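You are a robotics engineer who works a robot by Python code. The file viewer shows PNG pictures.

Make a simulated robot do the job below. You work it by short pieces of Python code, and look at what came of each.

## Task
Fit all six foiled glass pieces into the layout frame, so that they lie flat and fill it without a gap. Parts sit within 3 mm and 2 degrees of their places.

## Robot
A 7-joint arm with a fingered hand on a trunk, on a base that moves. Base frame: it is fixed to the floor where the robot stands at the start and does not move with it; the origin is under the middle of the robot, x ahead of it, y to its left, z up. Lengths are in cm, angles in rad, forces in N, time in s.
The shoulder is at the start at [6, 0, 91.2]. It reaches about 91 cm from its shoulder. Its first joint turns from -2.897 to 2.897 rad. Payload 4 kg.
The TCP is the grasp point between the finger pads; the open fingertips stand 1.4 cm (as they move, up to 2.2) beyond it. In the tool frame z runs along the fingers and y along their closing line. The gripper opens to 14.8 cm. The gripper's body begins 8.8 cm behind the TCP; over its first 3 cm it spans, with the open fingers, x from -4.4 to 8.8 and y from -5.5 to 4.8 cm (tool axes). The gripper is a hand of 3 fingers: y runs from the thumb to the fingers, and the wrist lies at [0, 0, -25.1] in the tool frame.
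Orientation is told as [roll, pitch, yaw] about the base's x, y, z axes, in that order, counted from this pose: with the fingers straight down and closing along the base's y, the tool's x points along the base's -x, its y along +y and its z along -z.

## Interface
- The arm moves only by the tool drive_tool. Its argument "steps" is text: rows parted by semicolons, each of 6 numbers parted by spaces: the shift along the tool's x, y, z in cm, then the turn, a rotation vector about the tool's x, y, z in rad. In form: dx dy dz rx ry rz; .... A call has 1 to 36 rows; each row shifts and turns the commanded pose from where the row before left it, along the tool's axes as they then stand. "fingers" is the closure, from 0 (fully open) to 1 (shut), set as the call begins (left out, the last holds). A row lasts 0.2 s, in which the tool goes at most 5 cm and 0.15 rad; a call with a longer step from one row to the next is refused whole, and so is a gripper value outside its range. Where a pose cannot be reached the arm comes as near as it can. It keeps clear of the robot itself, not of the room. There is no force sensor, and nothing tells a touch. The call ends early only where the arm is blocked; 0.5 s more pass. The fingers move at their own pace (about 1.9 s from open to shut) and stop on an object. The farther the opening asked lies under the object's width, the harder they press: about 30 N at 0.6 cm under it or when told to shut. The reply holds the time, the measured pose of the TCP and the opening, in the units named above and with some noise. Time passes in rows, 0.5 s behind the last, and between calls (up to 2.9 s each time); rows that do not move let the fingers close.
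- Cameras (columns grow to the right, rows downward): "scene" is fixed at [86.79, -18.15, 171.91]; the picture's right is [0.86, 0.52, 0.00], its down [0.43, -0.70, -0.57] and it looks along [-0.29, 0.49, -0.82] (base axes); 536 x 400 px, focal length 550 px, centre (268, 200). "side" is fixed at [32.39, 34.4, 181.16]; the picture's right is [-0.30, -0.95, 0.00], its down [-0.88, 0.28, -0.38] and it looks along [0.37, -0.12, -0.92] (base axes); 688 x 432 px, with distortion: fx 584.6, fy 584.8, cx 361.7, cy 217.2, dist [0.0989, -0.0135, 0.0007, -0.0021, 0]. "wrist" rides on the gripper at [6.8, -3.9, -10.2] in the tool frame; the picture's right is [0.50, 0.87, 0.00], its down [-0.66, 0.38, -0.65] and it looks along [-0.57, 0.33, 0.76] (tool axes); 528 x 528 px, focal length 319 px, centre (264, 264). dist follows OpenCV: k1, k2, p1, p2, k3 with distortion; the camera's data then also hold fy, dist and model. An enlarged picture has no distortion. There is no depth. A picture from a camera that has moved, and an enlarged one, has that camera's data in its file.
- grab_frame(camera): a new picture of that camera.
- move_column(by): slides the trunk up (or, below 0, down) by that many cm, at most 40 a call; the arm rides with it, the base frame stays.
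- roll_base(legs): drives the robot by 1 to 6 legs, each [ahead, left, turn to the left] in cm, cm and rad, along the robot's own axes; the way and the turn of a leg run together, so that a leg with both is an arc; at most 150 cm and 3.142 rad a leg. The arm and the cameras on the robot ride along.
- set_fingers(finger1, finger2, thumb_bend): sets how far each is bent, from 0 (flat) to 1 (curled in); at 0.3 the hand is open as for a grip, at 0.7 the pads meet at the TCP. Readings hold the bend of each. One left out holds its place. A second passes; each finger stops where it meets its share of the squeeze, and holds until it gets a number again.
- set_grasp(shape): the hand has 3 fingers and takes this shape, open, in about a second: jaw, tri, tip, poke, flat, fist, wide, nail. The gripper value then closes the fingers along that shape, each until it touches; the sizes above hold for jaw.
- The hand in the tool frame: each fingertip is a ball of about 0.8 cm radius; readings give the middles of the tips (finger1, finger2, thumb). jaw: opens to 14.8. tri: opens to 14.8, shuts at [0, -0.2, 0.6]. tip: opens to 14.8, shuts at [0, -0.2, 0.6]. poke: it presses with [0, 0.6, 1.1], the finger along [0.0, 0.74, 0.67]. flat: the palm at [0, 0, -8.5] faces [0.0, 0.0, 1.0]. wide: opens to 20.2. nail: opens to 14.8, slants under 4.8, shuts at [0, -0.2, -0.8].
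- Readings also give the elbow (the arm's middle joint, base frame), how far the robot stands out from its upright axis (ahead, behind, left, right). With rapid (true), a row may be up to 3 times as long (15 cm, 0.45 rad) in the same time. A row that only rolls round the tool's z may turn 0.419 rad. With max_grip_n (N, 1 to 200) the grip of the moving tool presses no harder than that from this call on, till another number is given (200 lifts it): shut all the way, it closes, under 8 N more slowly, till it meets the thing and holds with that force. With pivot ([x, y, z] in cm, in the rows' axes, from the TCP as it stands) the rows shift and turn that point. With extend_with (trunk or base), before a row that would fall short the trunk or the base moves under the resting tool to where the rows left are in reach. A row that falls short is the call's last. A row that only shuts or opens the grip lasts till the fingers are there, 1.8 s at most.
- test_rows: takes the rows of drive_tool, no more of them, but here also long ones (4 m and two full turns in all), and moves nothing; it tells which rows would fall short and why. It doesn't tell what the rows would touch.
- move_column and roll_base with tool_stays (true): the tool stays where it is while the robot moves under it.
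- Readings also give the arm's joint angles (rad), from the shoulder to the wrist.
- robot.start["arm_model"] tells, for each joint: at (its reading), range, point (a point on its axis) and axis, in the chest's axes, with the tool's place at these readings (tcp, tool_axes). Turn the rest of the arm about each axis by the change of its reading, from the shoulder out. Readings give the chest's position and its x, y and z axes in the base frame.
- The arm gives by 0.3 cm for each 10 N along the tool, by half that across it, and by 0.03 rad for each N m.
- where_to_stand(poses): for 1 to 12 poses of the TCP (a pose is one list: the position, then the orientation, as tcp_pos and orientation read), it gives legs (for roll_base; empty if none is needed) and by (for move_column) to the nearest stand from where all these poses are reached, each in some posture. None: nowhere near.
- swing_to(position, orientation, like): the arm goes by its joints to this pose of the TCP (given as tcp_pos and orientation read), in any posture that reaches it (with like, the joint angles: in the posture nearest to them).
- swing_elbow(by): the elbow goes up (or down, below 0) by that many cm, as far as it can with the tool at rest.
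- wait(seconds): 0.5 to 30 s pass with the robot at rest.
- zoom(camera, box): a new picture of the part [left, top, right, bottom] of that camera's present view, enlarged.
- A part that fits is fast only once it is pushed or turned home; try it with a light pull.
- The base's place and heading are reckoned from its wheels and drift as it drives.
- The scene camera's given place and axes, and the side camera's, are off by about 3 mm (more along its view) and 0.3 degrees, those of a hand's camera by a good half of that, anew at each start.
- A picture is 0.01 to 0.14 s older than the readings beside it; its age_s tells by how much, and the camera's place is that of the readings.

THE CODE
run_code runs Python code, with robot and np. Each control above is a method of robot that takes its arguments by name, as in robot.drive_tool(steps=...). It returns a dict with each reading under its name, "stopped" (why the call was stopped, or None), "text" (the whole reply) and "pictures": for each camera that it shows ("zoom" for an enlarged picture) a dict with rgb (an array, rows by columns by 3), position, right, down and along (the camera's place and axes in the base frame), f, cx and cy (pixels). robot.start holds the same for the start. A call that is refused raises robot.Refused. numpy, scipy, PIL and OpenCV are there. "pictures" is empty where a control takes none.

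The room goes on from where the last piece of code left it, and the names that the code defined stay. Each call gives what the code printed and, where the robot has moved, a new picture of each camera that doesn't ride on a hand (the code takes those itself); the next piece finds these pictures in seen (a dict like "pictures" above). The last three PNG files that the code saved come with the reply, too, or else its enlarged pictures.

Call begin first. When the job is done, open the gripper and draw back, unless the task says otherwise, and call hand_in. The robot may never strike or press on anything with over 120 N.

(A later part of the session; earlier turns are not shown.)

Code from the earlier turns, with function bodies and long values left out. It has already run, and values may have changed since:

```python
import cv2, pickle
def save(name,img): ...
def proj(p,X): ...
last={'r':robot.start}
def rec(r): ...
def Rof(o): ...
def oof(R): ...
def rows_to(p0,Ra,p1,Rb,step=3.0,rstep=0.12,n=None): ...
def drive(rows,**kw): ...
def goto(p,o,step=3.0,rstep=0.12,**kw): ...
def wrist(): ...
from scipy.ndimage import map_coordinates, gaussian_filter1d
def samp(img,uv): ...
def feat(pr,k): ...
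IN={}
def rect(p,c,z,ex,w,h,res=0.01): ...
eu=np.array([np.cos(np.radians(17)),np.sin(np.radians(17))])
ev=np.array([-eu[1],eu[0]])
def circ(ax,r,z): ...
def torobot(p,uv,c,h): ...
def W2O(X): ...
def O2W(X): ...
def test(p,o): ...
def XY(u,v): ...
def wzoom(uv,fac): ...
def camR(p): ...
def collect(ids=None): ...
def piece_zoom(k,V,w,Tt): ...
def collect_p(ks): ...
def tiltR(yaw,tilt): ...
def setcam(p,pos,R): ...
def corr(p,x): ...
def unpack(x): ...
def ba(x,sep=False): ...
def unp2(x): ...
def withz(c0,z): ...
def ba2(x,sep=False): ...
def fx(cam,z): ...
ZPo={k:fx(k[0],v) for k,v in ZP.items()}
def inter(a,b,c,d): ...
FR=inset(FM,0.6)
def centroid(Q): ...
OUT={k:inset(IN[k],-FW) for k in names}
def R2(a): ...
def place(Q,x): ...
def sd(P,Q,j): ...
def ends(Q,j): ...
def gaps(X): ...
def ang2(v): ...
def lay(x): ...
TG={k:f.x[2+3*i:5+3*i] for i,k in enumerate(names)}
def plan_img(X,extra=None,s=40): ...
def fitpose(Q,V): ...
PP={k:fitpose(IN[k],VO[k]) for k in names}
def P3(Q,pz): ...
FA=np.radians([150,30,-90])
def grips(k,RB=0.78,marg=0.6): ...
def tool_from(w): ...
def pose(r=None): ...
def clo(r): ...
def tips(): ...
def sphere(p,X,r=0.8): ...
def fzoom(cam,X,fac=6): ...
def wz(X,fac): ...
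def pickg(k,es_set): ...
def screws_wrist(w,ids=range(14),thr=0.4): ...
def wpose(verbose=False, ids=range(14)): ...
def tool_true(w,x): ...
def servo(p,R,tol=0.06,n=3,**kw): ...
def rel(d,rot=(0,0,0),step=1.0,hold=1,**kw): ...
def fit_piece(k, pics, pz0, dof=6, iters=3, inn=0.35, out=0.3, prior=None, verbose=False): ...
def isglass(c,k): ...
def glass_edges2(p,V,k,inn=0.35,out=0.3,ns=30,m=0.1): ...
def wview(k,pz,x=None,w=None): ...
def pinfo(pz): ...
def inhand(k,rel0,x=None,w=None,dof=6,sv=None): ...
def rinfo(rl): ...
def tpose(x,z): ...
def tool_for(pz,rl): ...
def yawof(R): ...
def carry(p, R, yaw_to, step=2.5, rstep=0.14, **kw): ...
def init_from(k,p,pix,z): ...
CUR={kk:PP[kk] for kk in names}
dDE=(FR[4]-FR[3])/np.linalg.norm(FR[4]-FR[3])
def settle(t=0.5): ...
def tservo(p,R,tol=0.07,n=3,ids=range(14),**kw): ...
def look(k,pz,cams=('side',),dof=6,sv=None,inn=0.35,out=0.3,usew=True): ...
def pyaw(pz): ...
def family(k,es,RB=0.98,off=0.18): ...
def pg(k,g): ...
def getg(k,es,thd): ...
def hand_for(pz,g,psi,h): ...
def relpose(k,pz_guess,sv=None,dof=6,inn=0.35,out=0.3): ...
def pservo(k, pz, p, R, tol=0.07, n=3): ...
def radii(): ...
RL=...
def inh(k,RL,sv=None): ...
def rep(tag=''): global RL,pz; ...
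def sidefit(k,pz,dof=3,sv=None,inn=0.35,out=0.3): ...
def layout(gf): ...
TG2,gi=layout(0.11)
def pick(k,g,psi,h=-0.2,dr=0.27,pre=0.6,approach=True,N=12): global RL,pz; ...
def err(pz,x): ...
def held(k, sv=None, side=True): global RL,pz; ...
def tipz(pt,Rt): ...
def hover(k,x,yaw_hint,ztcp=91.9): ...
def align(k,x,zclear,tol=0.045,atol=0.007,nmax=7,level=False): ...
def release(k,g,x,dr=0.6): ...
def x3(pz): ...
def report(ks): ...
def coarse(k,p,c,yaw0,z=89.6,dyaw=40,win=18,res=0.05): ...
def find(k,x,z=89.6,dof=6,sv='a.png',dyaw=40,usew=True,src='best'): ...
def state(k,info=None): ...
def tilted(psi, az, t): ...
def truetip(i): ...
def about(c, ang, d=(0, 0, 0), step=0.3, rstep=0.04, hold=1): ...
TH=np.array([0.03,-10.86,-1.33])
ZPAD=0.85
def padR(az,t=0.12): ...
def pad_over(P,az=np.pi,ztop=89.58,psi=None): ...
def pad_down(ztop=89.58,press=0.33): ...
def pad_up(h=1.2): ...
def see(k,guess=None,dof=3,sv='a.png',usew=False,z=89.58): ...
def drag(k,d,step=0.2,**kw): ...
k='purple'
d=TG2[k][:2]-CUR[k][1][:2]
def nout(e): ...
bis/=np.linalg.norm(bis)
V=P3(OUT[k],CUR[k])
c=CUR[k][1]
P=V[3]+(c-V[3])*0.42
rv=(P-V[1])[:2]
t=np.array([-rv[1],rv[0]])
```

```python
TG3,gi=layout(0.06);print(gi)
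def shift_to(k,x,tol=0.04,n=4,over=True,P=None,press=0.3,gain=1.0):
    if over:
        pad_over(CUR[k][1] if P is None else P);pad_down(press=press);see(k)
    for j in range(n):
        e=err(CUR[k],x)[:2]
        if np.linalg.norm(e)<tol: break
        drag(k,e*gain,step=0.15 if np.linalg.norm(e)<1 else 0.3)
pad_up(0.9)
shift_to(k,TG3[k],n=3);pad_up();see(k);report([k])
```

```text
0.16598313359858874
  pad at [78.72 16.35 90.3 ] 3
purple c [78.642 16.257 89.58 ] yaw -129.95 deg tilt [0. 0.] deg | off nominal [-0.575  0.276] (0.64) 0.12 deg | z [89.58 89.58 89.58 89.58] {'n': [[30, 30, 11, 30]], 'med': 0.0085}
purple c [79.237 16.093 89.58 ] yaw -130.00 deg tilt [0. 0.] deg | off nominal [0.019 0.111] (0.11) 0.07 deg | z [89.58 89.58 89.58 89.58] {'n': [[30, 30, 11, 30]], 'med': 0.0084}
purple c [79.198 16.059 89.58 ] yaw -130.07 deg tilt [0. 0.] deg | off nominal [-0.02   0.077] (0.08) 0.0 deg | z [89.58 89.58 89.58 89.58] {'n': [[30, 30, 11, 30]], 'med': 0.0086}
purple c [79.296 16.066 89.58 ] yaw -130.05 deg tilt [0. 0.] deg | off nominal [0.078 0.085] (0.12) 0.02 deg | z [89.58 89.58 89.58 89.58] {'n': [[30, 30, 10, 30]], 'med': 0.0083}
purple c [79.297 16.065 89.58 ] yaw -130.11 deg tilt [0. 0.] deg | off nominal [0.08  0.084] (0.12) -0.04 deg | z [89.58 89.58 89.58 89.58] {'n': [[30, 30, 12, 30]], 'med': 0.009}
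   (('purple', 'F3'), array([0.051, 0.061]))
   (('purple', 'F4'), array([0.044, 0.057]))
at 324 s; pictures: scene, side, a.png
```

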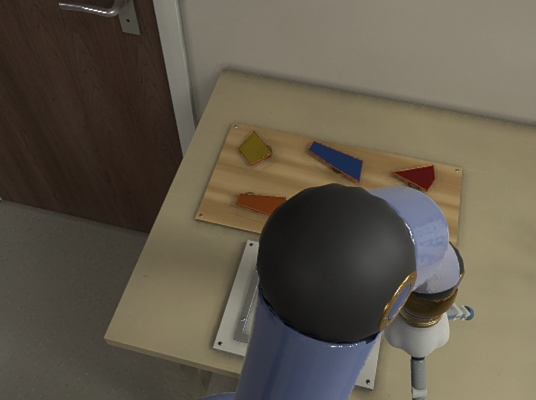

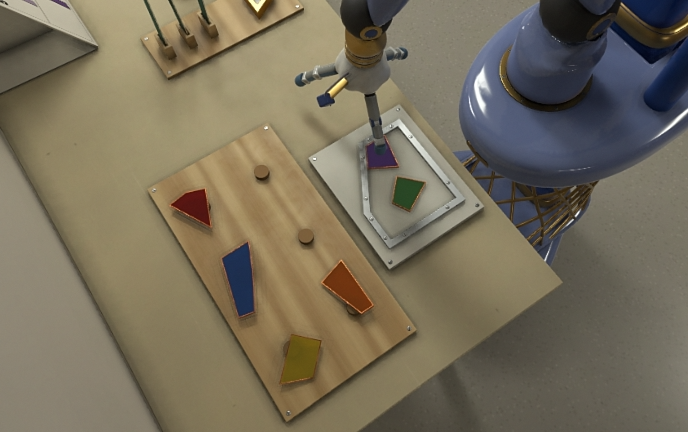

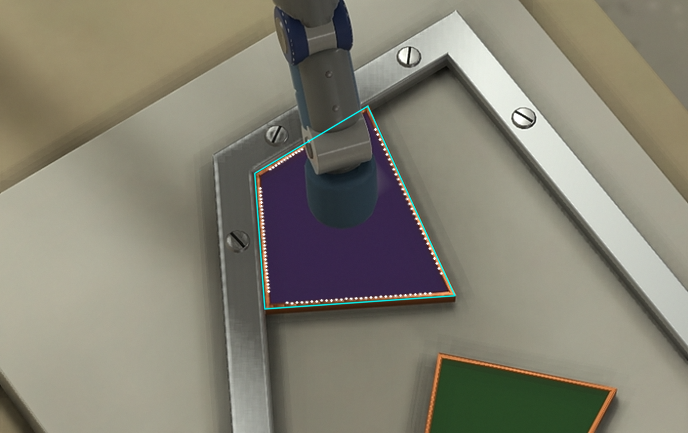

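```python
k='green';see(k)
rel([0,0,3],step=1.5)
g=getg(k,(1,2,0),84);psi=g['th']-2*np.pi/3
p,R=hand_for(CUR[k],g,psi,0.64);print(p,oof(R))
carry(p+[0,0,4],R,psi+pyaw(CUR[k]))
rec(robot.set_grasp(shape='jaw'));drive([[0]*6]*2,fingers=clo(3.5))
goto(p+[0,0,1.2],R,step=1);print(tservo(p+[0,0,0.9],R,n=2)[0])
rel([0,0,-0.9],step=0.3);print(tservo(p,R,n=2)[0],p)
drive([[0]*6]*2,fingers=clo(3.08),max_grip_n=3);print(radii())
see(k,usew=True)
about(CUR[k][1],0.5,rstep=0.06);pz,info=find(k,x3(CUR[k])+[0,0,0.35],dof=3,dyaw=20);state(k,info)
```

```text
green c [70.935 14.025 89.58 ] yaw 90.58 deg tilt [0. 0.] deg | off nominal [1.209 4.62 ] (4.78) -62.02 deg | z [89.58 89.58 89.58 89.58] {'n': [[30, 30, 30, 30]], 'med': 0.011}
[71.143 13.993 90.82 ] [0.    0.    0.953]
[71.171 14.007 91.659]
[71.115 14.031 90.789] [71.143 13.993 90.82 ]
(array([3.09, 3.07, 3.25]), array([0.52, 0.58, 0.57]), 4.63)
green c [70.928 14.022 89.58 ] yaw 90.65 deg tilt [0. 0.] deg | off nominal [1.202 4.617] (4.77) -61.95 deg | z [89.58 89.58 89.58 89.58] {'n': [[25, 0, 21, 30], [30, 28, 21, 30]], 'med': 0.0099}
green c [70.828 13.816 89.6  ] yaw 97.14 deg tilt [0. 0.] deg | off nominal [1.101 4.412] (4.55) -55.46 deg | z [89.6 89.6 89.6 89.6] {'n': [[17, 0, 20, 30], [30, 26, 21, 30]], 'med': 0.015, 'cover': [0.71, 0.89]}
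at 341 s; pictures: scene, side, a.png
```

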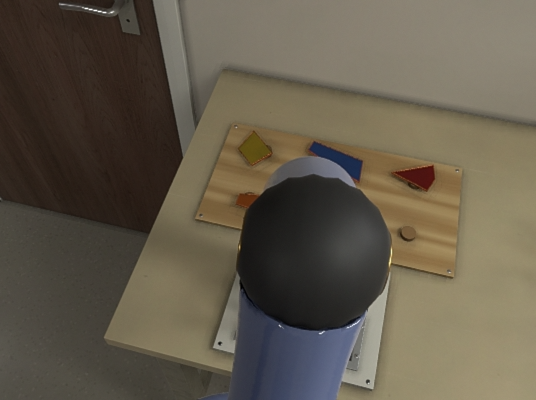

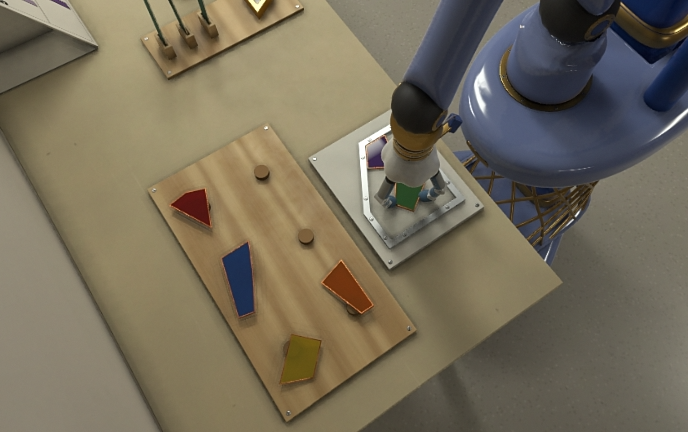

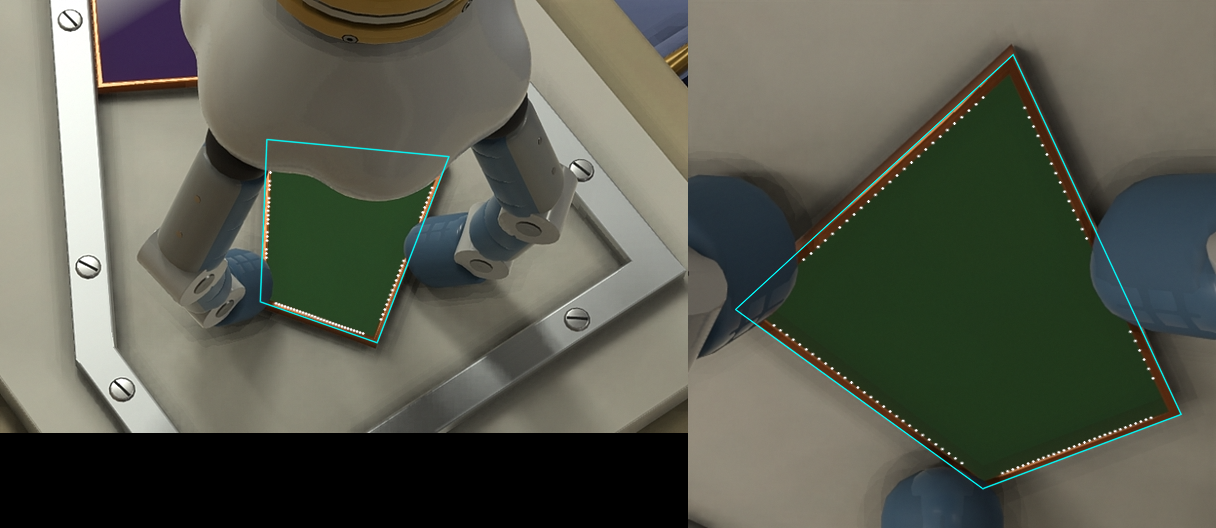

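```python
about(CUR[k][1],-0.3,rstep=0.06)
drive([[0]*6]*3,fingers=clo(2.85),max_grip_n=3);print(radii())
pz,info=find(k,x3(CUR[k]),dof=3,dyaw=12);state(k,info)
for j in range(2):
    about(CUR[k][1],0.4,rstep=0.06);pz,info=find(k,x3(CUR[k])+[0,0,0.35],dof=3,dyaw=20);state(k,info);print(radii(),last['r']['orientation'])
    if np.degrees(yawof(pose()[1])-pyaw(pz))+120>106: break
```

```text
(array([2.88, 2.96, 2.93]), array([0.61, 0.62, 0.59]), 4.18)
green c [71.037 14.042 89.6  ] yaw 97.42 deg tilt [0. 0.] deg | off nominal [1.311 4.638] (4.82) -55.18 deg | z [89.6 89.6 89.6 89.6] {'n': [[19, 0, 21, 30], [30, 20, 19, 30]], 'med': 0.0129, 'cover': [0.73, 0.9]}
green c [70.833 13.77  89.6  ] yaw 106.80 deg tilt [0. 0.] deg | off nominal [1.106 4.365] (4.50) -45.8 deg | z [89.6 89.6 89.6 89.6] {'n': [[9, 0, 15, 30], [27, 23, 19, 30]], 'med': 0.0133, 'cover': [0.7, 0.89]}
(array([3.  , 3.01, 2.93]), array([0.62, 0.61, 0.59]), 4.29) [0.001, -0.003, 1.545]
green c [70.934 13.731 89.6  ] yaw 127.88 deg tilt [0. 0.] deg | off nominal [1.208 4.326] (4.49) -24.72 deg | z [89.6 89.6 89.6 89.6] {'n': [[6, 3, 11, 30], [27, 23, 18, 30]], 'med': 0.0176, 'cover': [0.46, 0.88]}
(array([3.02, 3.01, 2.91]), array([0.6 , 0.61, 0.48]), 4.42) [-0.006, -0.004, 1.944]
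at 347 s; pictures: scene, side, a.png
```

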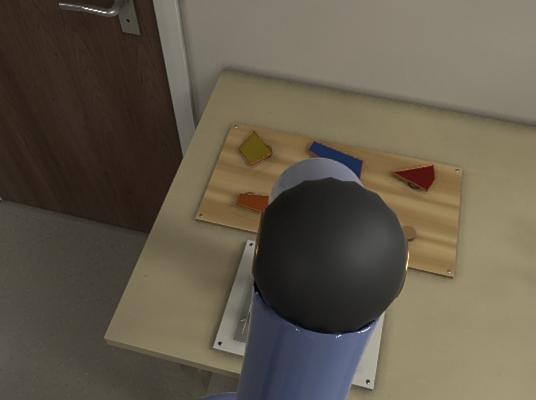

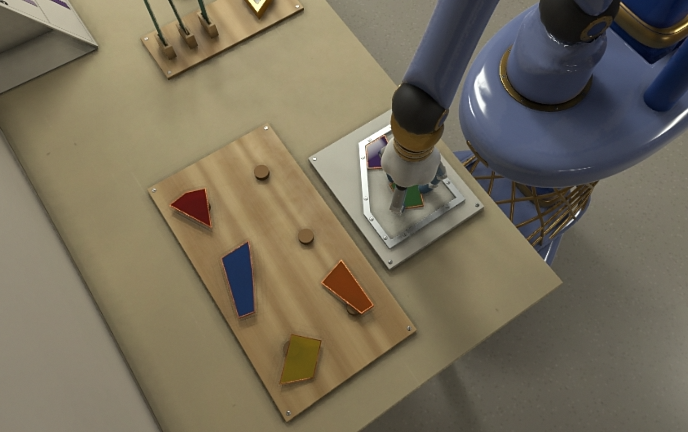

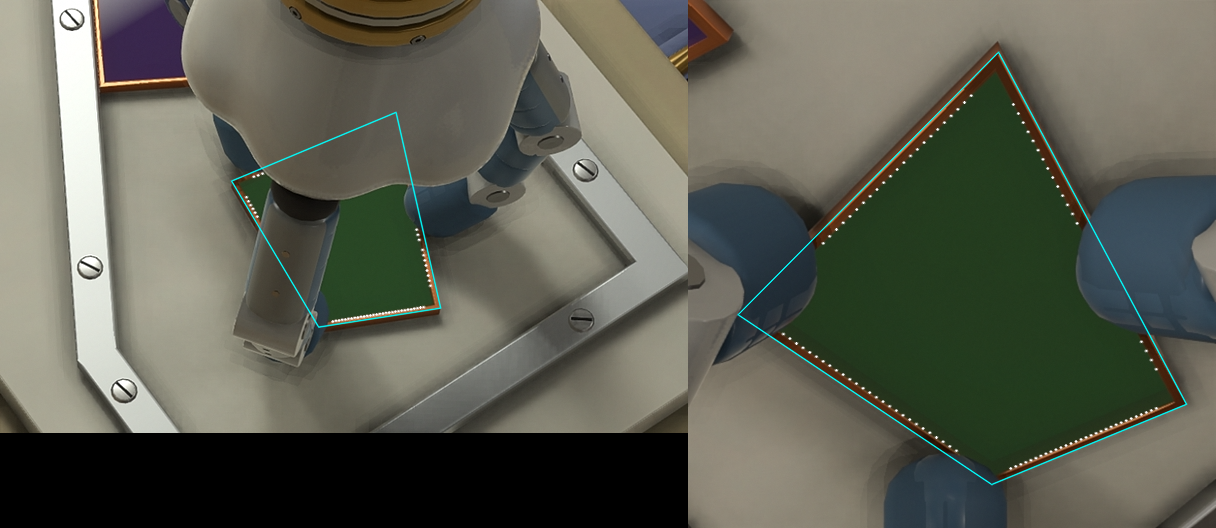

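```python
for j in range(4):
    e=err(CUR[k],TG[k])[2]
    if abs(e)<np.radians(0.7) or e<0: break
    a_=min(e,0.25) if e>0.1 else e
    about(CUR[k][1],a_,rstep=0.05);pz,info=find(k,x3(CUR[k])+[0,0,a_*0.8],z=89.57,dof=3,dyaw=15);state(k,info)
drive([[0]*6]*2,fingers=clo(3.6));rel([0,0,3],step=0.7)
see(k,usew=True,dof=4)
```

```text
green c [70.86  13.801 89.57 ] yaw 141.24 deg tilt [0. 0.] deg | off nominal [1.134 4.397] (4.54) -11.37 deg | z [89.57 89.57 89.57 89.57] {'n': [[16, 2, 11, 27], [28, 24, 16, 30]], 'med': 0.0059, 'cover': [0.38, 0.89]}
green c [70.912 13.843 89.57 ] yaw 152.54 deg tilt [0. 0.] deg | off nominal [1.186 4.438] (4.59) -0.06 deg | z [89.57 89.57 89.57 89.57] {'n': [[22, 1, 10, 17], [25, 22, 16, 30]], 'med': 0.0068, 'cover': [0.37, 0.85]}
green c [70.905 13.845 89.556] yaw 152.25 deg tilt [0. 0.] deg | off nominal [1.179 4.44 ] (4.59) -0.36 deg | z [89.56 89.56 89.56 89.56] {'n': [[22, 5, 5, 11], [30, 30, 30, 30]], 'med': 0.0026}
at 352 s; pictures: scene, side, a.png
```

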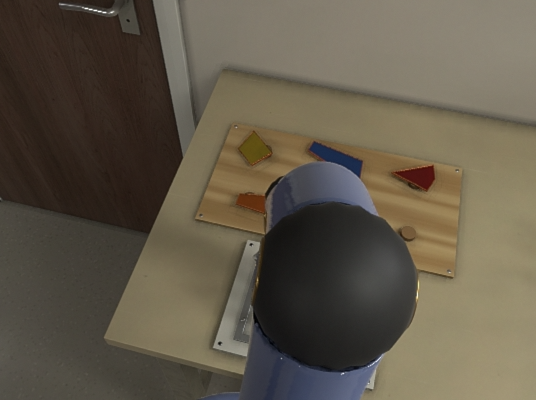

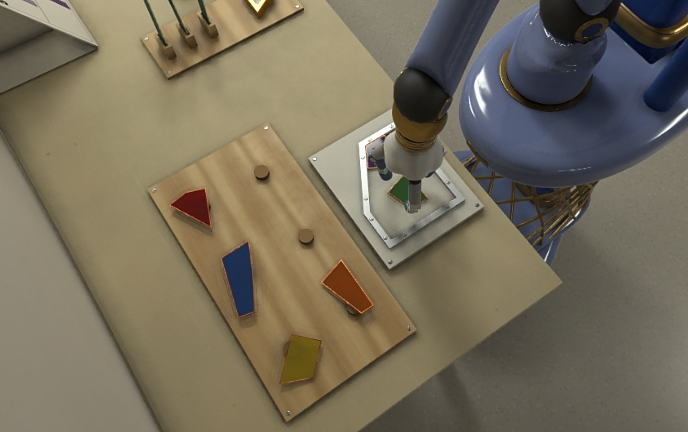

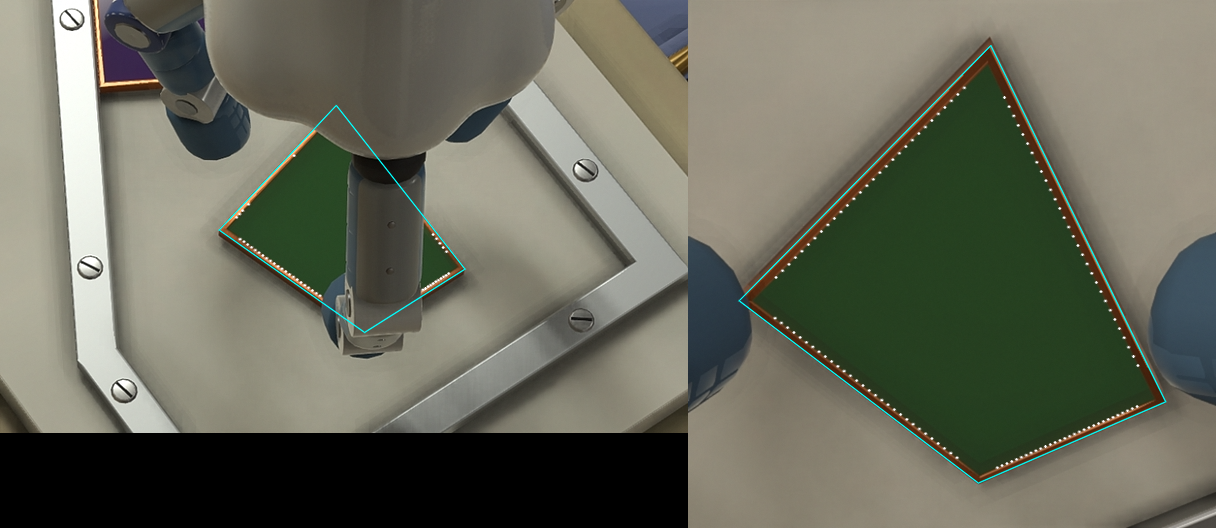

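```python
def see(k,guess=None,dof=3,sv='a.png',usew=False,z=89.56):
    x=x3(CUR[k]) if guess is None else guess
    pz,info=look(k,tpose(x,z),dof=dof,sv=sv,inn=0.45,out=0.4,usew=usew)
    if sum(map(sum,info['n']))<45 or info['med']>0.02 or sum(n>3 for n in np.sum(info['n'],0))<3:
        pz,info=find(k,x,z,dof=dof,sv=sv,usew=usew,dyaw=20)
    CUR[k]=pz;state(k,info);return pz
def to_wide():
    p0,R_=pose()
    if p0[2]<94: rel([0,0,94.5-p0[2]],step=1.5)
    rec(robot.set_grasp(shape='wide'))
to_wide()
pad_over(CUR[k][1]);pad_down();see(k)
x=TG3[k].copy();x[:2]+=0.25*(eu+ev)
drag(k,err(CUR[k],x)[:2],step=0.4)
shift_to(k,TG3[k],over=False,n=3,tol=0.05);pad_up();see(k);report(['green','purple'])
```

```text
pad at [70.87 13.89 90.27] 5
green c [70.985 13.842 89.56 ] yaw 152.37 deg tilt [0. 0.] deg | off nominal [1.259 4.437] (4.61) -0.23 deg | z [89.56 89.56 89.56 89.56] {'n': [[30, 22, 17, 30]], 'med': 0.0057}
green c [69.752  9.893 89.56 ] yaw 152.77 deg tilt [0. 0.] deg | off nominal [0.025 0.488] (0.49) 0.17 deg | z [89.56 89.56 89.56 89.56] {'n': [[30, 26, 14, 30]], 'med': 0.0043}
green c [69.707  9.389 89.56 ] yaw 153.05 deg tilt [0. 0.] deg | off nominal [-0.019 -0.016] (0.03) 0.44 deg | z [89.56 89.56 89.56 89.56] {'n': [[30, 27, 14, 30]], 'med': 0.0037}
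green c [69.713  9.388 89.56 ] yaw 153.00 deg tilt [0. 0.] deg | off nominal [-0.013 -0.017] (0.02) 0.4 deg | z [89.56 89.56 89.56 89.56] {'n': [[30, 27, 13, 30]], 'med': 0.0039}
green c [69.682  9.298 89.56 ] yaw 152.89 deg tilt [0. 0.] deg | off nominal [-0.044 -0.106] (0.12) 0.29 deg | z [89.56 89.56 89.56 89.56] {'n': [[30, 27, 13, 30]], 'med': 0.0039}
green c [69.667  9.284 89.56 ] yaw 152.64 deg tilt [0. 0.] deg | off nominal [-0.06 -0.12] (0.13) 0.04 deg | z [89.56 89.56 89.56 89.56] {'n': [[30, 30, 11, 30]], 'med': 0.004}
   (('green', 'F0'), array([0.048, 0.046]))
   (('green', 'F1'), array([0.067, 0.065]))
   (('purple', 'F3'), array([0.051, 0.061]))
   (('purple', 'F4'), array([0.044, 0.057]))
at 372 s; pictures: scene, side, a.png
```

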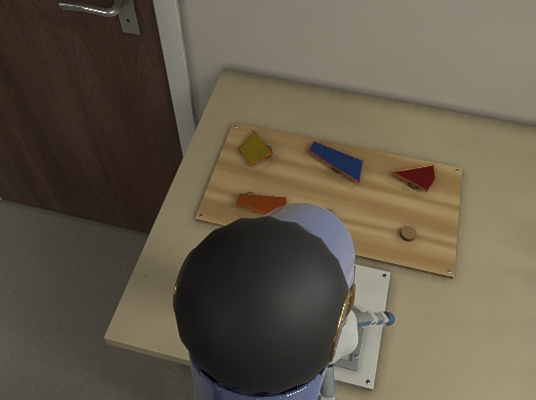

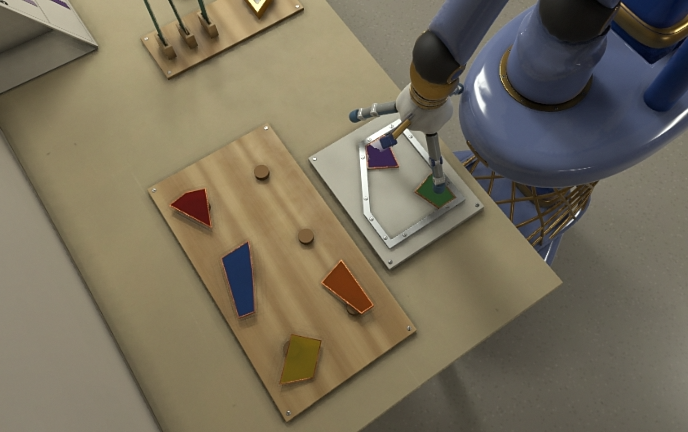

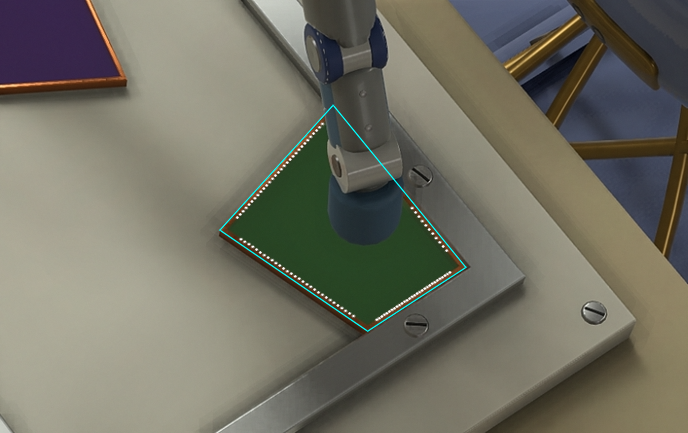

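```python
print(last['r']['fingertips'],tips())
rel([0,3,4],step=1.5)
rec(robot.set_grasp(shape='jaw'))
carry(np.array([68,30,99.]),Rof([0,0,1.2]),1.2);settle()
tiles=[]
for nm,c in [('g',PP['green'][1]),('p',PP['purple'][1])]+[(kk,PP[kk][1]) for kk in('blue','red','yellow','orange')]:
    row=[]
    for pic in ([ZPo['side',nm],ZPo['scene',nm]] if len(nm)>1 else [fzoom('side',c),fzoom('scene',c)]):
        im=rect(pic,c,89.77,(1,0),11,8,0.025).copy()
        im=np.clip(im*1.5,0,255).astype(np.uint8)
        for i in range(-5,6):
            for j in range(-3,4): cv2.circle(im,(220+40*i,160+40*j),1,(255,255,255) if (i or j) else (0,255,255),-1)
        row.append(im)
    tiles.append(np.hstack(row))
save('a.png',np.vstack(tiles[:3]));save('b.png',np.vstack(tiles[3:]))
```

```text
[[9.66, 5.47, -1.16], [-9.48, 5.47, -1.15], [0.06, -10.89, -1.39]] [[85.784 18.647 93.11 ]
 [85.86  -0.492 93.041]
 [69.548  8.989 91.387]]
at 380 s; pictures: scene, side, a.png, b.png
```

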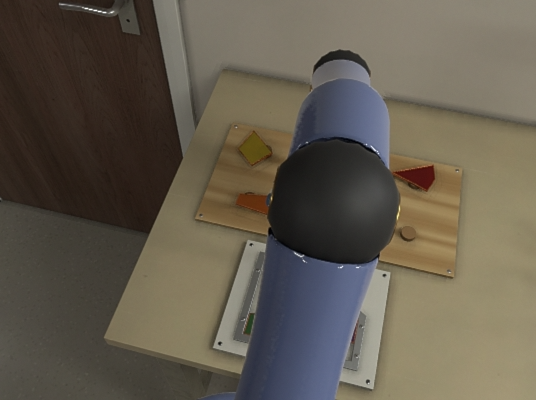

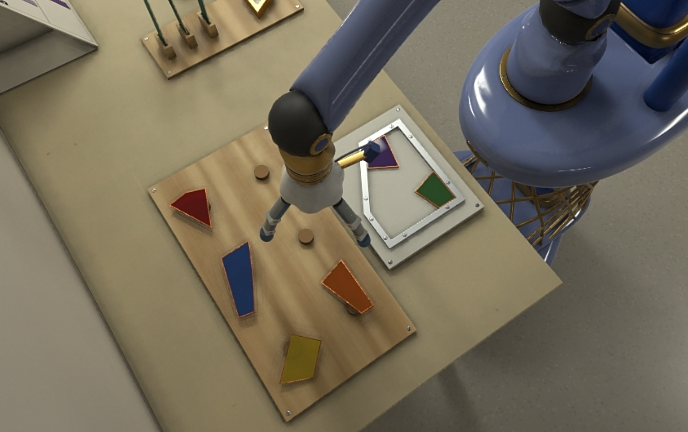

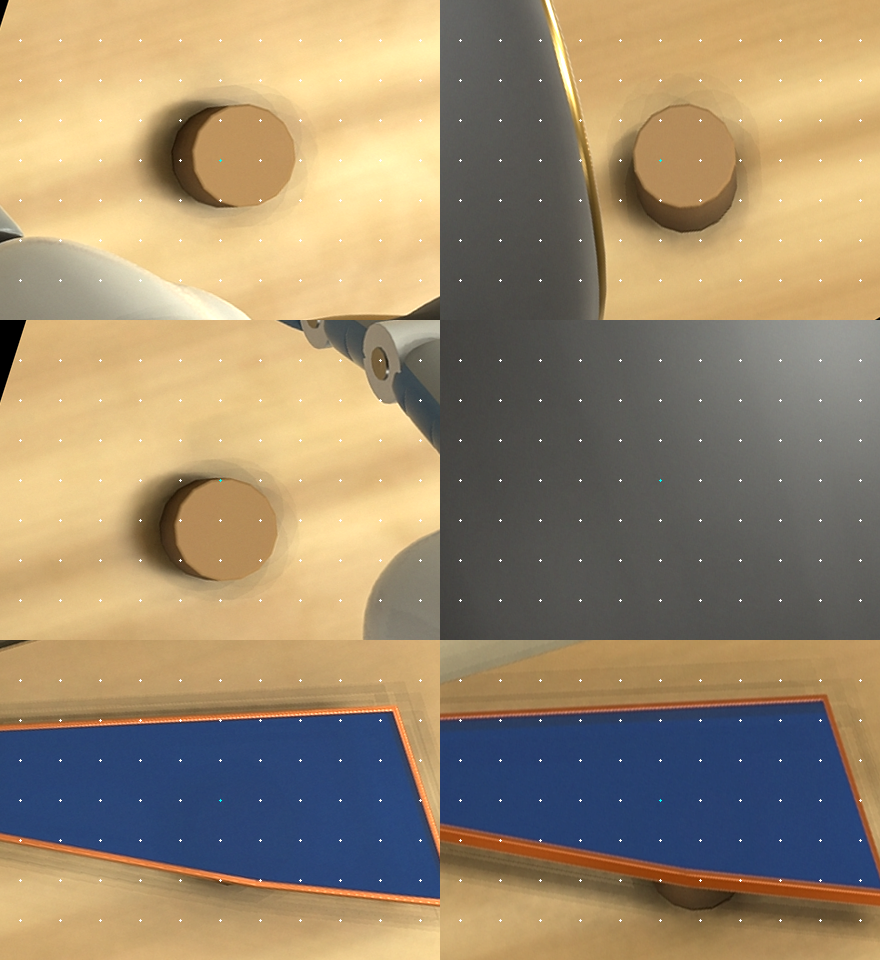

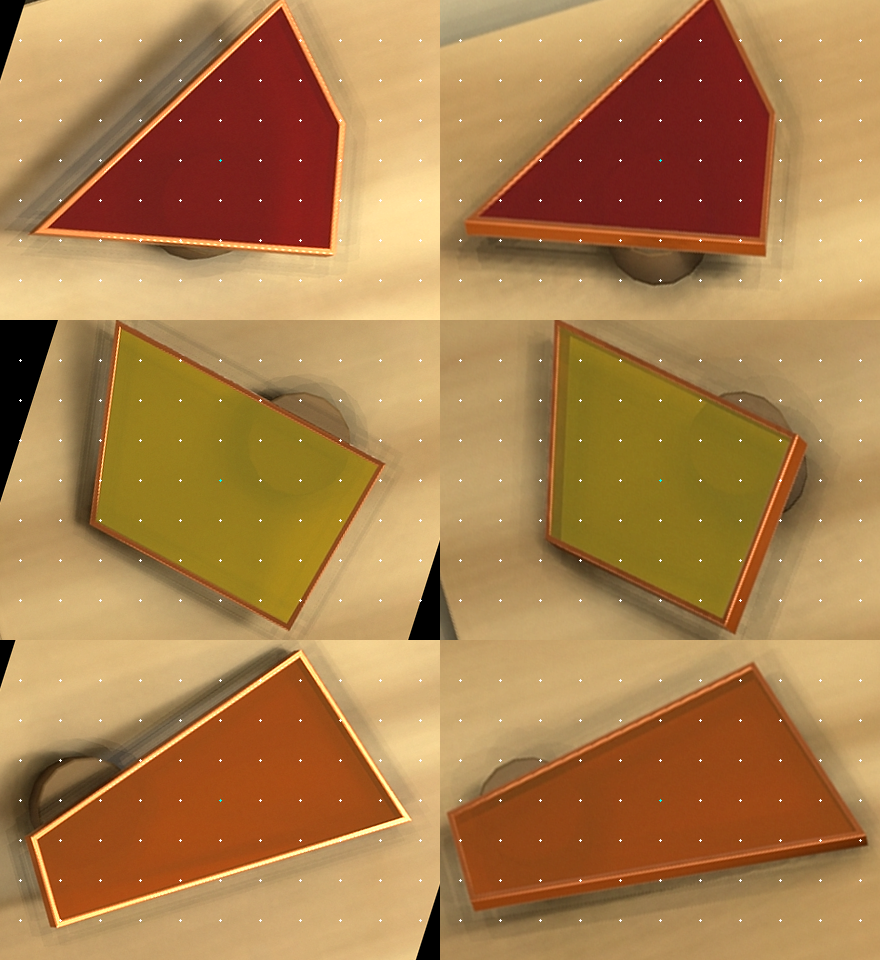

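```python
PUCK={'blue':PP['blue'][1][:2]+[0.63,-0.74],'red':PP['red'][1][:2]+[-0.2,-1.15],'yellow':PP['yellow'][1][:2]+[1.95,0.92],'orange':PP['orange'][1][:2]+[-3.3,-0.22]}
def ugrip(k,es,th,c,RB=0.98,off=0.18):
    Q=OUT[k];d=np.roll(Q,-1,0)-Q;Ls=np.linalg.norm(d,axis=1);d=d/Ls[:,None];N=np.c_[-d[:,1],d[:,0]];c0=(N*Q).sum(1)+RB
    es=list(es);U=np.c_[np.cos(th+FA),np.sin(th+FA)];cs_=(N[es]*U).sum(1);c=np.array(c,float)
    rr=(c0[es]-N[es]@c)/cs_;B=c+rr[:,None]*U
    t=np.array([(B[i]-Q[e])@d[e] for i,e in enumerate(es)]);mg=np.minimum(t,Ls[es]-t)
    C=B-RB*N[es];bary=np.linalg.solve(np.r_[C.T,[[1,1,1]]],[0,0,1])
    mis=np.degrees(np.arctan2(N[es][:,0]*U[:,1]-N[es][:,1]*U[:,0],cs_))
    return dict(es=es,th=th,c=c,r=rr-off,mis=mis,mg=mg,bary=bary,B=B,t=t)
def pug(k,g): 
    pg(k,g);print('     puck gap',(np.linalg.norm(P3(g['B'],CUR[k])[:,:2]-PUCK[k],axis=1)-2.27).round(2))
for c in ([1.0,-0.1],[0.5,-0.2],[0.0,-0.3]): pug('blue',ugrip('blue',(1,3,4),np.radians(86),c))
def bend(r): return 0.3+(8.2-np.asarray(r))/18.75
def setr(r):
    b=bend(r);return rec(robot.set_fingers(finger1=float(b[0]),finger2=float(b[1]),thumb_bend=float(b[2])))
k='blue';g=ugrip(k,(1,3,4),np.radians(86),[0.5,-0.2]);psi=g['th']
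p,R=hand_for(CUR[k],g,psi,-0.25)
carry(p+[0,0,4],R,psi)
for dr in (1.2,0.0,-0.27,-0.08,0.6):
    setr(g['r']+dr);print((g['r']+dr).round(2),radii(),last['r']['bend'],last['r']['time_s'])
save('a.png',wrist()['rgb'])
```

```text
blue [1, 3, 4] th 86 c [ 1.  -0.1] r [3.162 3.33  5.003] mis [-24.  23. -22.] mg [1.47 4.74 2.03] bary [0.45 0.45 0.1 ] z [90.19 90.19 90.19]
     puck gap [0.34 1.7  3.28]
blue [1, 3, 4] th 86 c [ 0.5 -0.2] r [2.956 3.412 5.549] mis [-24.  23. -22.] mg [1.86 5.22 1.89] bary [0.4  0.43 0.17] z [90.19 90.19 90.19]
     puck gap [0.52 1.87 3.32]
blue [1, 3, 4] th 86 c [ 0.  -0.3] r [2.75  3.493 6.095] mis [-24.  23. -22.] mg [2.25 4.68 1.74] bary [0.35 0.42 0.22] z [90.19 90.19 90.19]
     puck gap [0.75 2.09 3.36]
[4.16 4.61 6.75] (array([7.31, 7.24, 8.73]), array([0.84, 0.87, 0.3 ]), 12.38) [0.35, 0.35, 0.31] 384.0
[2.96 3.41 5.55] (array([6.17, 6.1 , 8.09]), array([1.03, 1.15, 0.57]), 10.95) [0.4, 0.4, 0.32] 385.3
[2.69 3.14 5.28] (array([4.92, 5.04, 7.41]), array([1.17, 1.28, 0.76]), 9.34) [0.46, 0.46, 0.35] 386.6
[2.88 3.33 5.47] (array([4.25, 4.81, 6.92]), array([1.22, 1.2 , 0.86]), 8.24) [0.5, 0.47, 0.45] 387.9
[3.56 4.01 6.15] (array([4.4 , 5.  , 6.61]), array([0.89, 0.97, 0.64]), 8.16) [0.5, 0.47, 0.4] 388.9
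at 389 s; pictures: scene, side, a.png
```

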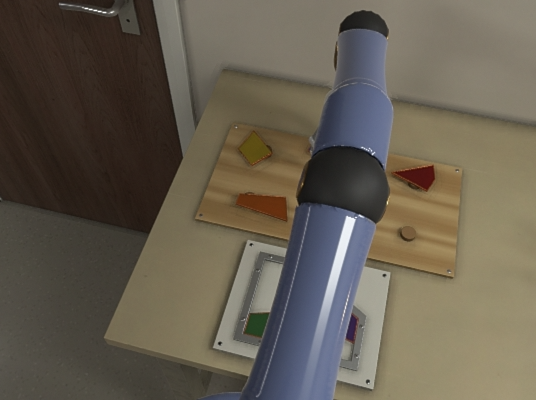

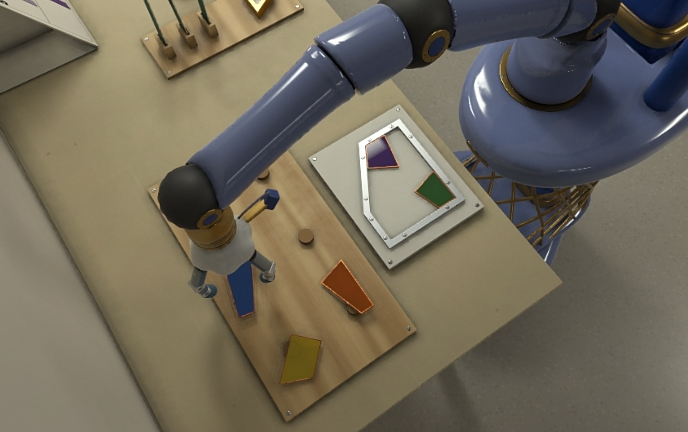

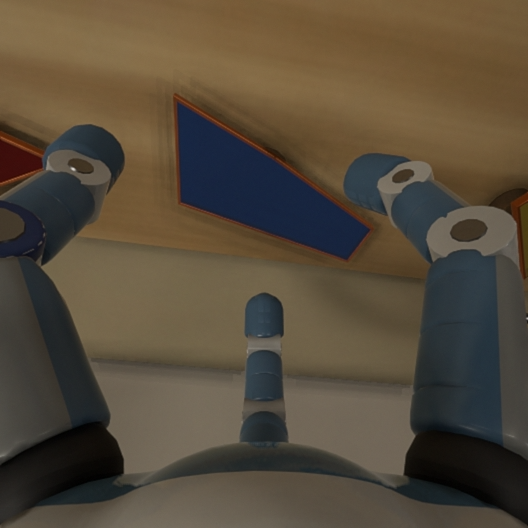

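```python
drive([[0]*6],max_grip_n=12)
rel([0,0,1])
rec(robot.set_grasp(shape='jaw'));print(radii())
CAL=[]
for b in (0.35,0.4,0.45,0.5,0.53,0.56,0.59,0.62,0.56,0.5,0.45):
    rec(robot.set_fingers(finger1=b,finger2=b,thumb_bend=b));t1=radii();settle(1.0);t2=radii()
    CAL.append((b,t2[0],t2[1]));print(b,t1[0],t2,last['r']['bend'])
```

```text
(array([8.08, 7.98, 7.97]), array([0.63, 0.57, 0.63]), 13.79)
0.35 [7.66 7.46 7.84] (array([7.33, 7.26, 7.24]), array([0.61, 0.51, 0.59]), 11.12) [0.35, 0.35, 0.35]
0.4 [6.42 6.37 6.35] (array([6.42, 6.37, 6.35]), array([0.64, 0.59, 0.52]), 9.61) [0.4, 0.4, 0.39]
0.45 [5.4  5.4  5.38] (array([5.44, 5.4 , 5.38]), array([0.63, 0.56, 0.49]), 7.84) [0.45, 0.45, 0.45]
0.5 [4.57 4.56 4.49] (array([4.57, 4.56, 4.49]), array([0.64, 0.62, 0.64]), 6.32) [0.5, 0.5, 0.5]
0.53 [3.96 3.97 3.92] (array([3.96, 3.97, 3.92]), array([0.65, 0.61, 0.62]), 5.35) [0.53, 0.53, 0.53]
0.56 [3.43 3.4  3.36] (array([3.43, 3.4 , 3.36]), array([0.56, 0.58, 0.68]), 4.35) [0.56, 0.56, 0.56]
0.59 [2.97 2.83 2.94] (array([2.97, 2.83, 2.94]), array([0.58, 0.52, 0.65]), 3.46) [0.59, 0.59, 0.58]
0.62 [2.37 2.38 2.31] (array([2.37, 2.38, 2.31]), array([0.66, 0.73, 0.57]), 2.47) [0.62, 0.62, 0.61]
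0.56 [3.38 3.38 3.41] (array([3.38, 3.38, 3.41]), array([0.57, 0.66, 0.62]), 4.34) [0.56, 0.56, 0.56]
0.5 [4.5  4.4  4.51] (array([4.5 , 4.4 , 4.51]), array([0.62, 0.58, 0.56]), 6.22) [0.5, 0.5, 0.5]
0.45 [5.39 5.5  5.4 ] (array([5.39, 5.5 , 5.4 ]), array([0.62, 0.59, 0.6 ]), 7.87) [0.45, 0.45, 0.45]
at 413 s; pictures: scene, side
```

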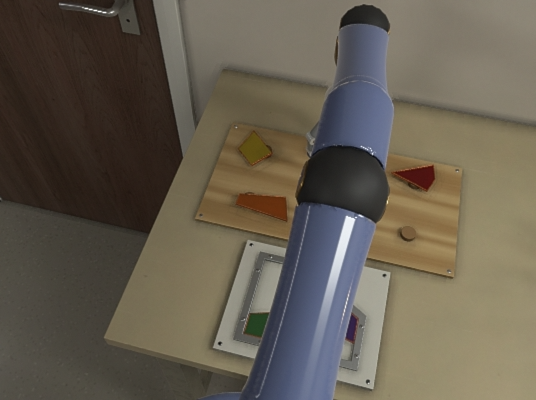

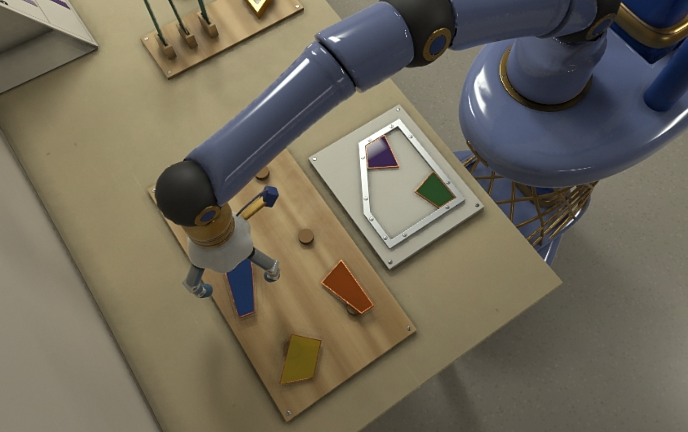

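```python
def bend(r): return 0.5+(4.5-np.asarray(r))/18.4
def upick(k,g,rot=0,h=-0.25,dr=0.27,pre=0.6,approach=True):
    global RL,pz
    psi=g['th']+rot*2*np.pi/3;r=np.roll(g['r'],rot)
    P=CUR[k];p,R=hand_for(P,g,psi,h);up=P[0][:,2]
    if approach:
        carry(p+up*3.2,R,psi+pyaw(P))
        setr(r+pre);settle()
        print('above',pservo(k,P,p+up*2.0,R,n=3,tol=0.12),radii())
        rel(-up*2,step=0.5)
    print('at',pservo(k,P,p,R,n=4))
    RL,pz,info=relpose(k,P,sv='b.png');print('pre',rinfo(RL),info,radii())
    setr(r+0.02);rep('touch')
    setr(r-dr);rep('closed');print('planned',r)
    return r
rg=upick(k,g,0)
rel([0,0,0.35],step=0.15);rep('lifted')
settle(2);rep('wait');settle(2);rep('wait')
```

```text
above (array([ 0.085, -0.127,  0.396]), {'n': [[30, 27, 1, 0, 1]], 'med': 0.0009}) (array([3.62, 4.24, 6.11]), array([0.65, 0.65, 0.56]), 7.08)
at (array([ 0.017, -0.042, -0.016]), {'n': [[30, 30, 0, 0, 0]], 'med': 0.0006})
pre rel c [ 0.685  0.89  -1.371] yaw -85.63 deg tilt [ 0.88 -0.64] deg {'n': [[30, 29, 0, 1, 1]], 'med': 0.0003} (array([3.62, 4.24, 6.11]), array([0.65, 0.65, 0.56]), 7.08)
touch 422.9 rel c [ 0.214  0.526 -0.395] yaw -86.08 deg tilt [1.79 0.29] deg z 91.25 [[30, 30, 0, 0, 0]] (array([3.04, 3.54, 5.56]), array([0.54, 0.55, 0.64]), 6.15)
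closed 423.8 rel c [-0.793 -0.149  1.444] yaw -84.01 deg tilt [1.93 1.1 ] deg z 93.1 [[24, 23, 0, 0, 0]] (array([2.85, 3.36, 5.51]), array([0.57, 0.69, 0.62]), 5.85)
planned [2.956 3.412 5.549]
lifted 424.7 rel c [-1.73  -0.798  3.161] yaw -84.10 deg tilt [1.87 1.43] deg z 95.24 [[18, 15, 0, 0, 0]] (array([2.85, 3.27, 5.51]), array([0.57, 0.63, 0.62]), 5.85)
wait 426.7 rel c [-3.935 -2.772  7.682] yaw -91.57 deg tilt [11.56 16.05] deg z 99.76 [[3, 11, 0, 0, 0]] (array([2.85, 3.27, 5.51]), array([0.57, 0.63, 0.62]), 5.85)
wait 428.7 rel c [-6.422 -3.97   9.836] yaw -75.53 deg tilt [49.59 -5.01] deg z 101.93 [[0, 9, 0, 0, 0]] (array([2.85, 3.27, 5.51]), array([0.57, 0.63, 0.62]), 5.85)
at 429 s; pictures: scene, side, b.png, a.png
```

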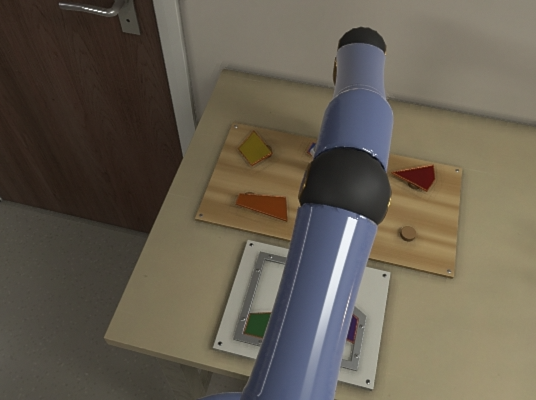

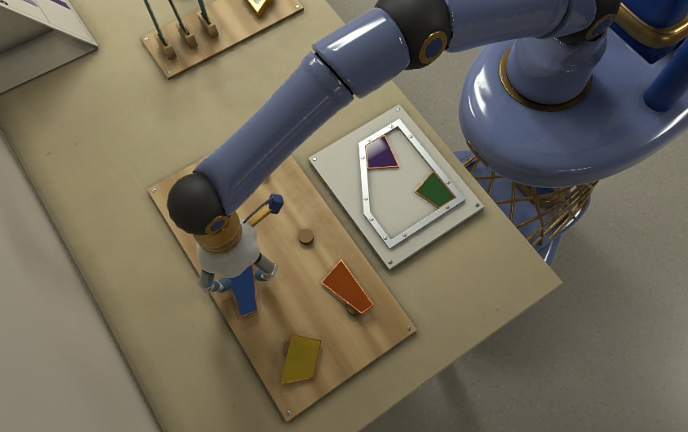

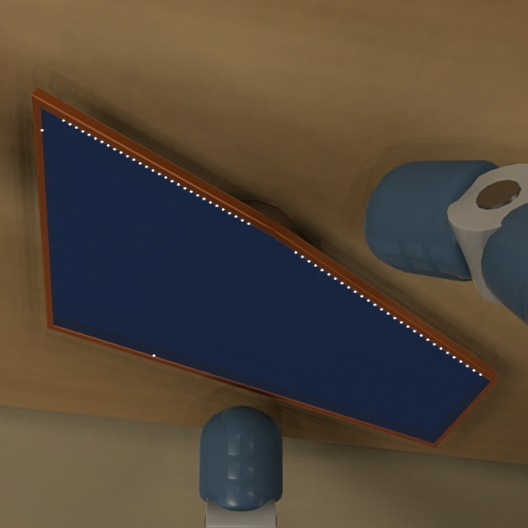

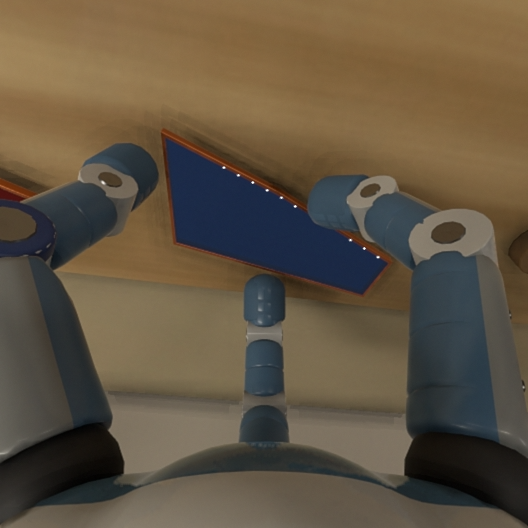

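```python
def glass_edges2(p,V,k,inn=0.35,out=0.3,ns=30,m=0.1):
    img=p['rgb'];uv=proj(p,V);cen=uv.mean(0);sc=p['f']/np.linalg.norm(V.mean(0)-p['position']);res=[]
    H,W=img.shape[:2];st=max(0.25,sc*0.008)
    for i in range(len(V)):
        a,b=uv[i],uv[(i+1)%len(V)];d=(b-a)/np.linalg.norm(b-a);n=np.array([d[1],-d[0]])
        if n@((a+b)/2-cen)<0:n=-n
        ts=np.arange(-inn*sc-2,out*sc+4,st);pts=[]
        q=a+np.linspace(m,1-m,ns)[:,None]*(b-a)
        G=q[:,None,None,:]+np.array([-1,0,1])[None,:,None,None]*d+ts[None,None,:,None]*n
        PR=samp(img,G).mean(1)
        for qq,pr in zip(q,PR):
            if not(6<qq[0]<W-6 and 6<qq[1]<H-6): continue
            g=np.gradient(gaussian_filter1d(feat(pr,k),3))
            if g.max()<0.4: continue
            j=np.argmax(g>max(0.35*g.max(),0.4))
            while j<len(g)-1 and g[j+1]>g[j]: j+=1
            if not 0<j<len(g)-1: continue
            ji=max(0,j-int(max(3.5,0.08*sc)/st));jo=min(len(g),j+int(max(4,0.13*sc)/st)+1)
            if not isglass(pr[ji],k): continue
            co=pr[j:jo]
            if not((co[:,0]>1.25*co[:,1])&(co[:,0]>1.3*co[:,2])).any(): continue
            o=0.5*(g[j-1]-g[j+1])/(g[j-1]-2*g[j]+g[j+1]+1e-9)
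            pts.append(qq+(ts[j]+o*st)*n)
        res.append(np.array(pts).reshape(-1,2))
    return res
def good(k,info):
    n=np.sum(info['n'],0)
    if k=='blue': n=np.r_[n[0]+n[1],n[2:]]
    return (n>=5).sum()>=4 or ((n>=8).sum()>=3 and len(info['n'])>1)
def pservo(k,pz,p,R,tol=0.07,n=3):
    for i in range(n+1):
        rl,pzm,info=relpose(k,pz,dof=4,inn=0.45,out=0.4);pt,Rt=pose()
        if not good(k,info) or np.linalg.norm(pz[1]-pzm[1])>0.4: raise RuntimeError('bad fit %s %s'%(info,pz[1]-pzm[1]))
        pt=pt+(pz[1]-pzm[1])
        if i==n or np.linalg.norm(pt-p)<tol: break
        drive(rows_to(pt,Rt,np.array(p,float),R,0.6,0.05)+[[0]*6])
    return pt-p,info
print(pose()[0],p)
setr(rg+0.6)
pz,info=look(k,PP[k],sv='a.png',inn=0.5,out=0.5);print(pinfo(pz),pinfo(PP[k]),info)
pzs,info=look(k,PP[k],dof=3,usew=False,inn=0.5,out=0.5);print(pinfo(pzs),info)
```

```text
[65.108 43.833 92.06 ] [64.931 44.364 90.537]
c [64.402 44.395 90.357] yaw 2.60 deg tilt [ 0.5  -1.34] deg c [64.431 44.564 90.187] yaw -0.00 deg tilt [0. 0.] deg {'n': [[2, 30, 30, 21, 0], [30, 30, 0, 2, 5]], 'med': 0.0023}
c [64.466 44.406 90.187] yaw 2.43 deg tilt [0. 0.] deg {'n': [[2, 30, 30, 21, 0]], 'med': 0.0055}
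at 430 s; pictures: scene, side, a.png
```

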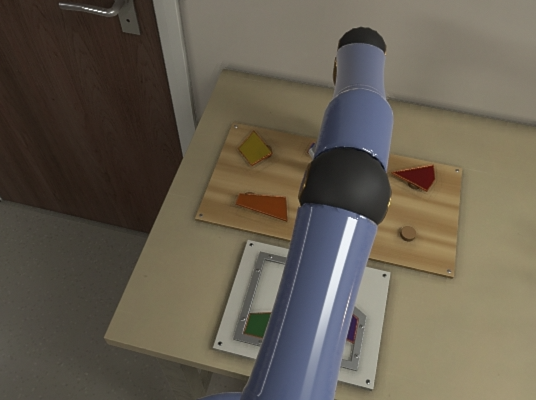

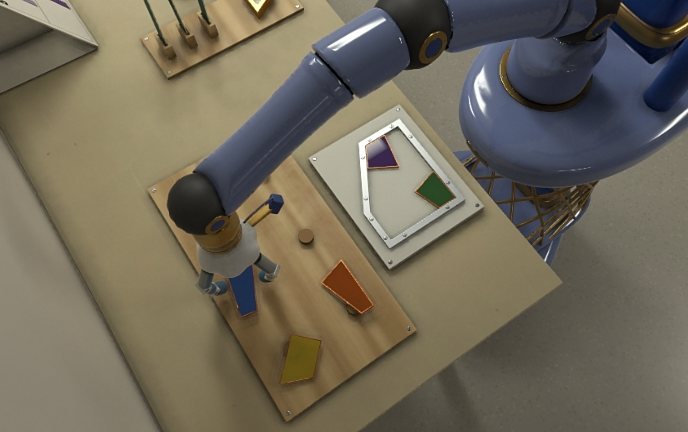

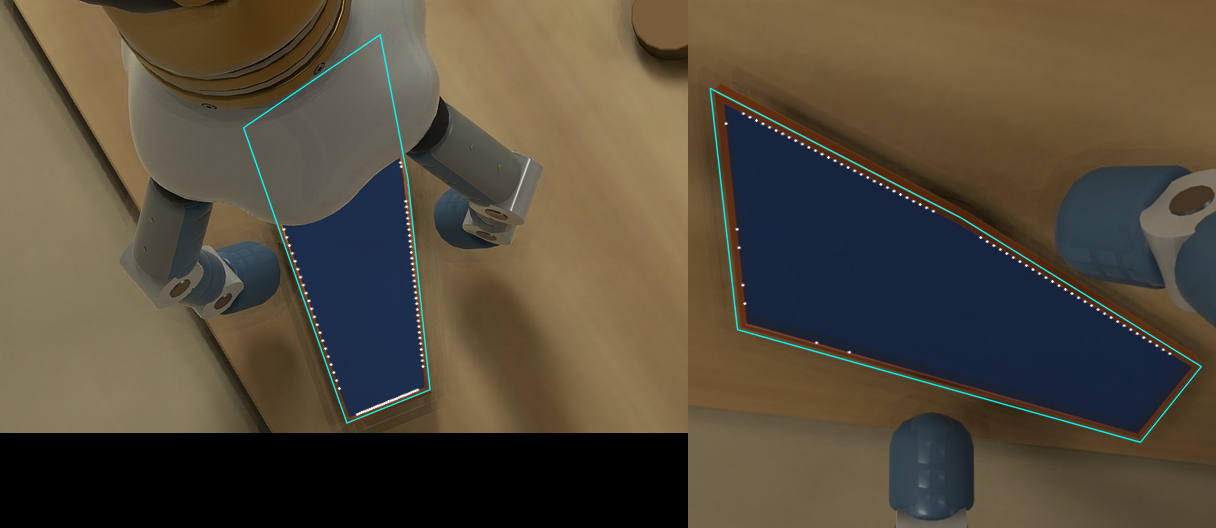

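```python
a=wview(k,pzs);im=a['rgb']
V=P3(IN[k],pz);uv=proj(a,V)
for i in (2,3,4):
    q=uv[i]*0.3+uv[(i+1)%5]*0.7;d=uv[(i+1)%5]-uv[i];d/=np.linalg.norm(d);n=np.array([d[1],-d[0]])
    if n@(q-uv.mean(0))<0:n=-n
    print(i,samp(im,q+np.arange(-18,10,2)[:,None]*n).round().astype(int).tolist())
```

```text
2 [[26, 39, 66], [25, 38, 66], [27, 40, 67], [28, 39, 61], [30, 38, 56], [31, 40, 56], [30, 38, 56], [38, 35, 48], [84, 49, 39], [94, 49, 24], [90, 58, 36], [80, 58, 35], [82, 62, 38], [79, 59, 36]]
3 [[26, 40, 69], [26, 41, 70], [27, 40, 67], [29, 39, 60], [31, 38, 57], [30, 38, 57], [31, 38, 57], [55, 40, 47], [115, 66, 45], [94, 48, 22], [103, 72, 46], [102, 79, 49], [99, 77, 47], [98, 76, 45]]
4 [[28, 42, 70], [26, 41, 70], [28, 42, 70], [27, 42, 70], [28, 42, 69], [30, 41, 63], [32, 40, 58], [59, 42, 46], [98, 53, 30], [101, 51, 22], [98, 51, 23], [94, 64, 39], [88, 69, 44], [88, 69, 44]]
at 430 s; pictures: 1807_zoom.png
```

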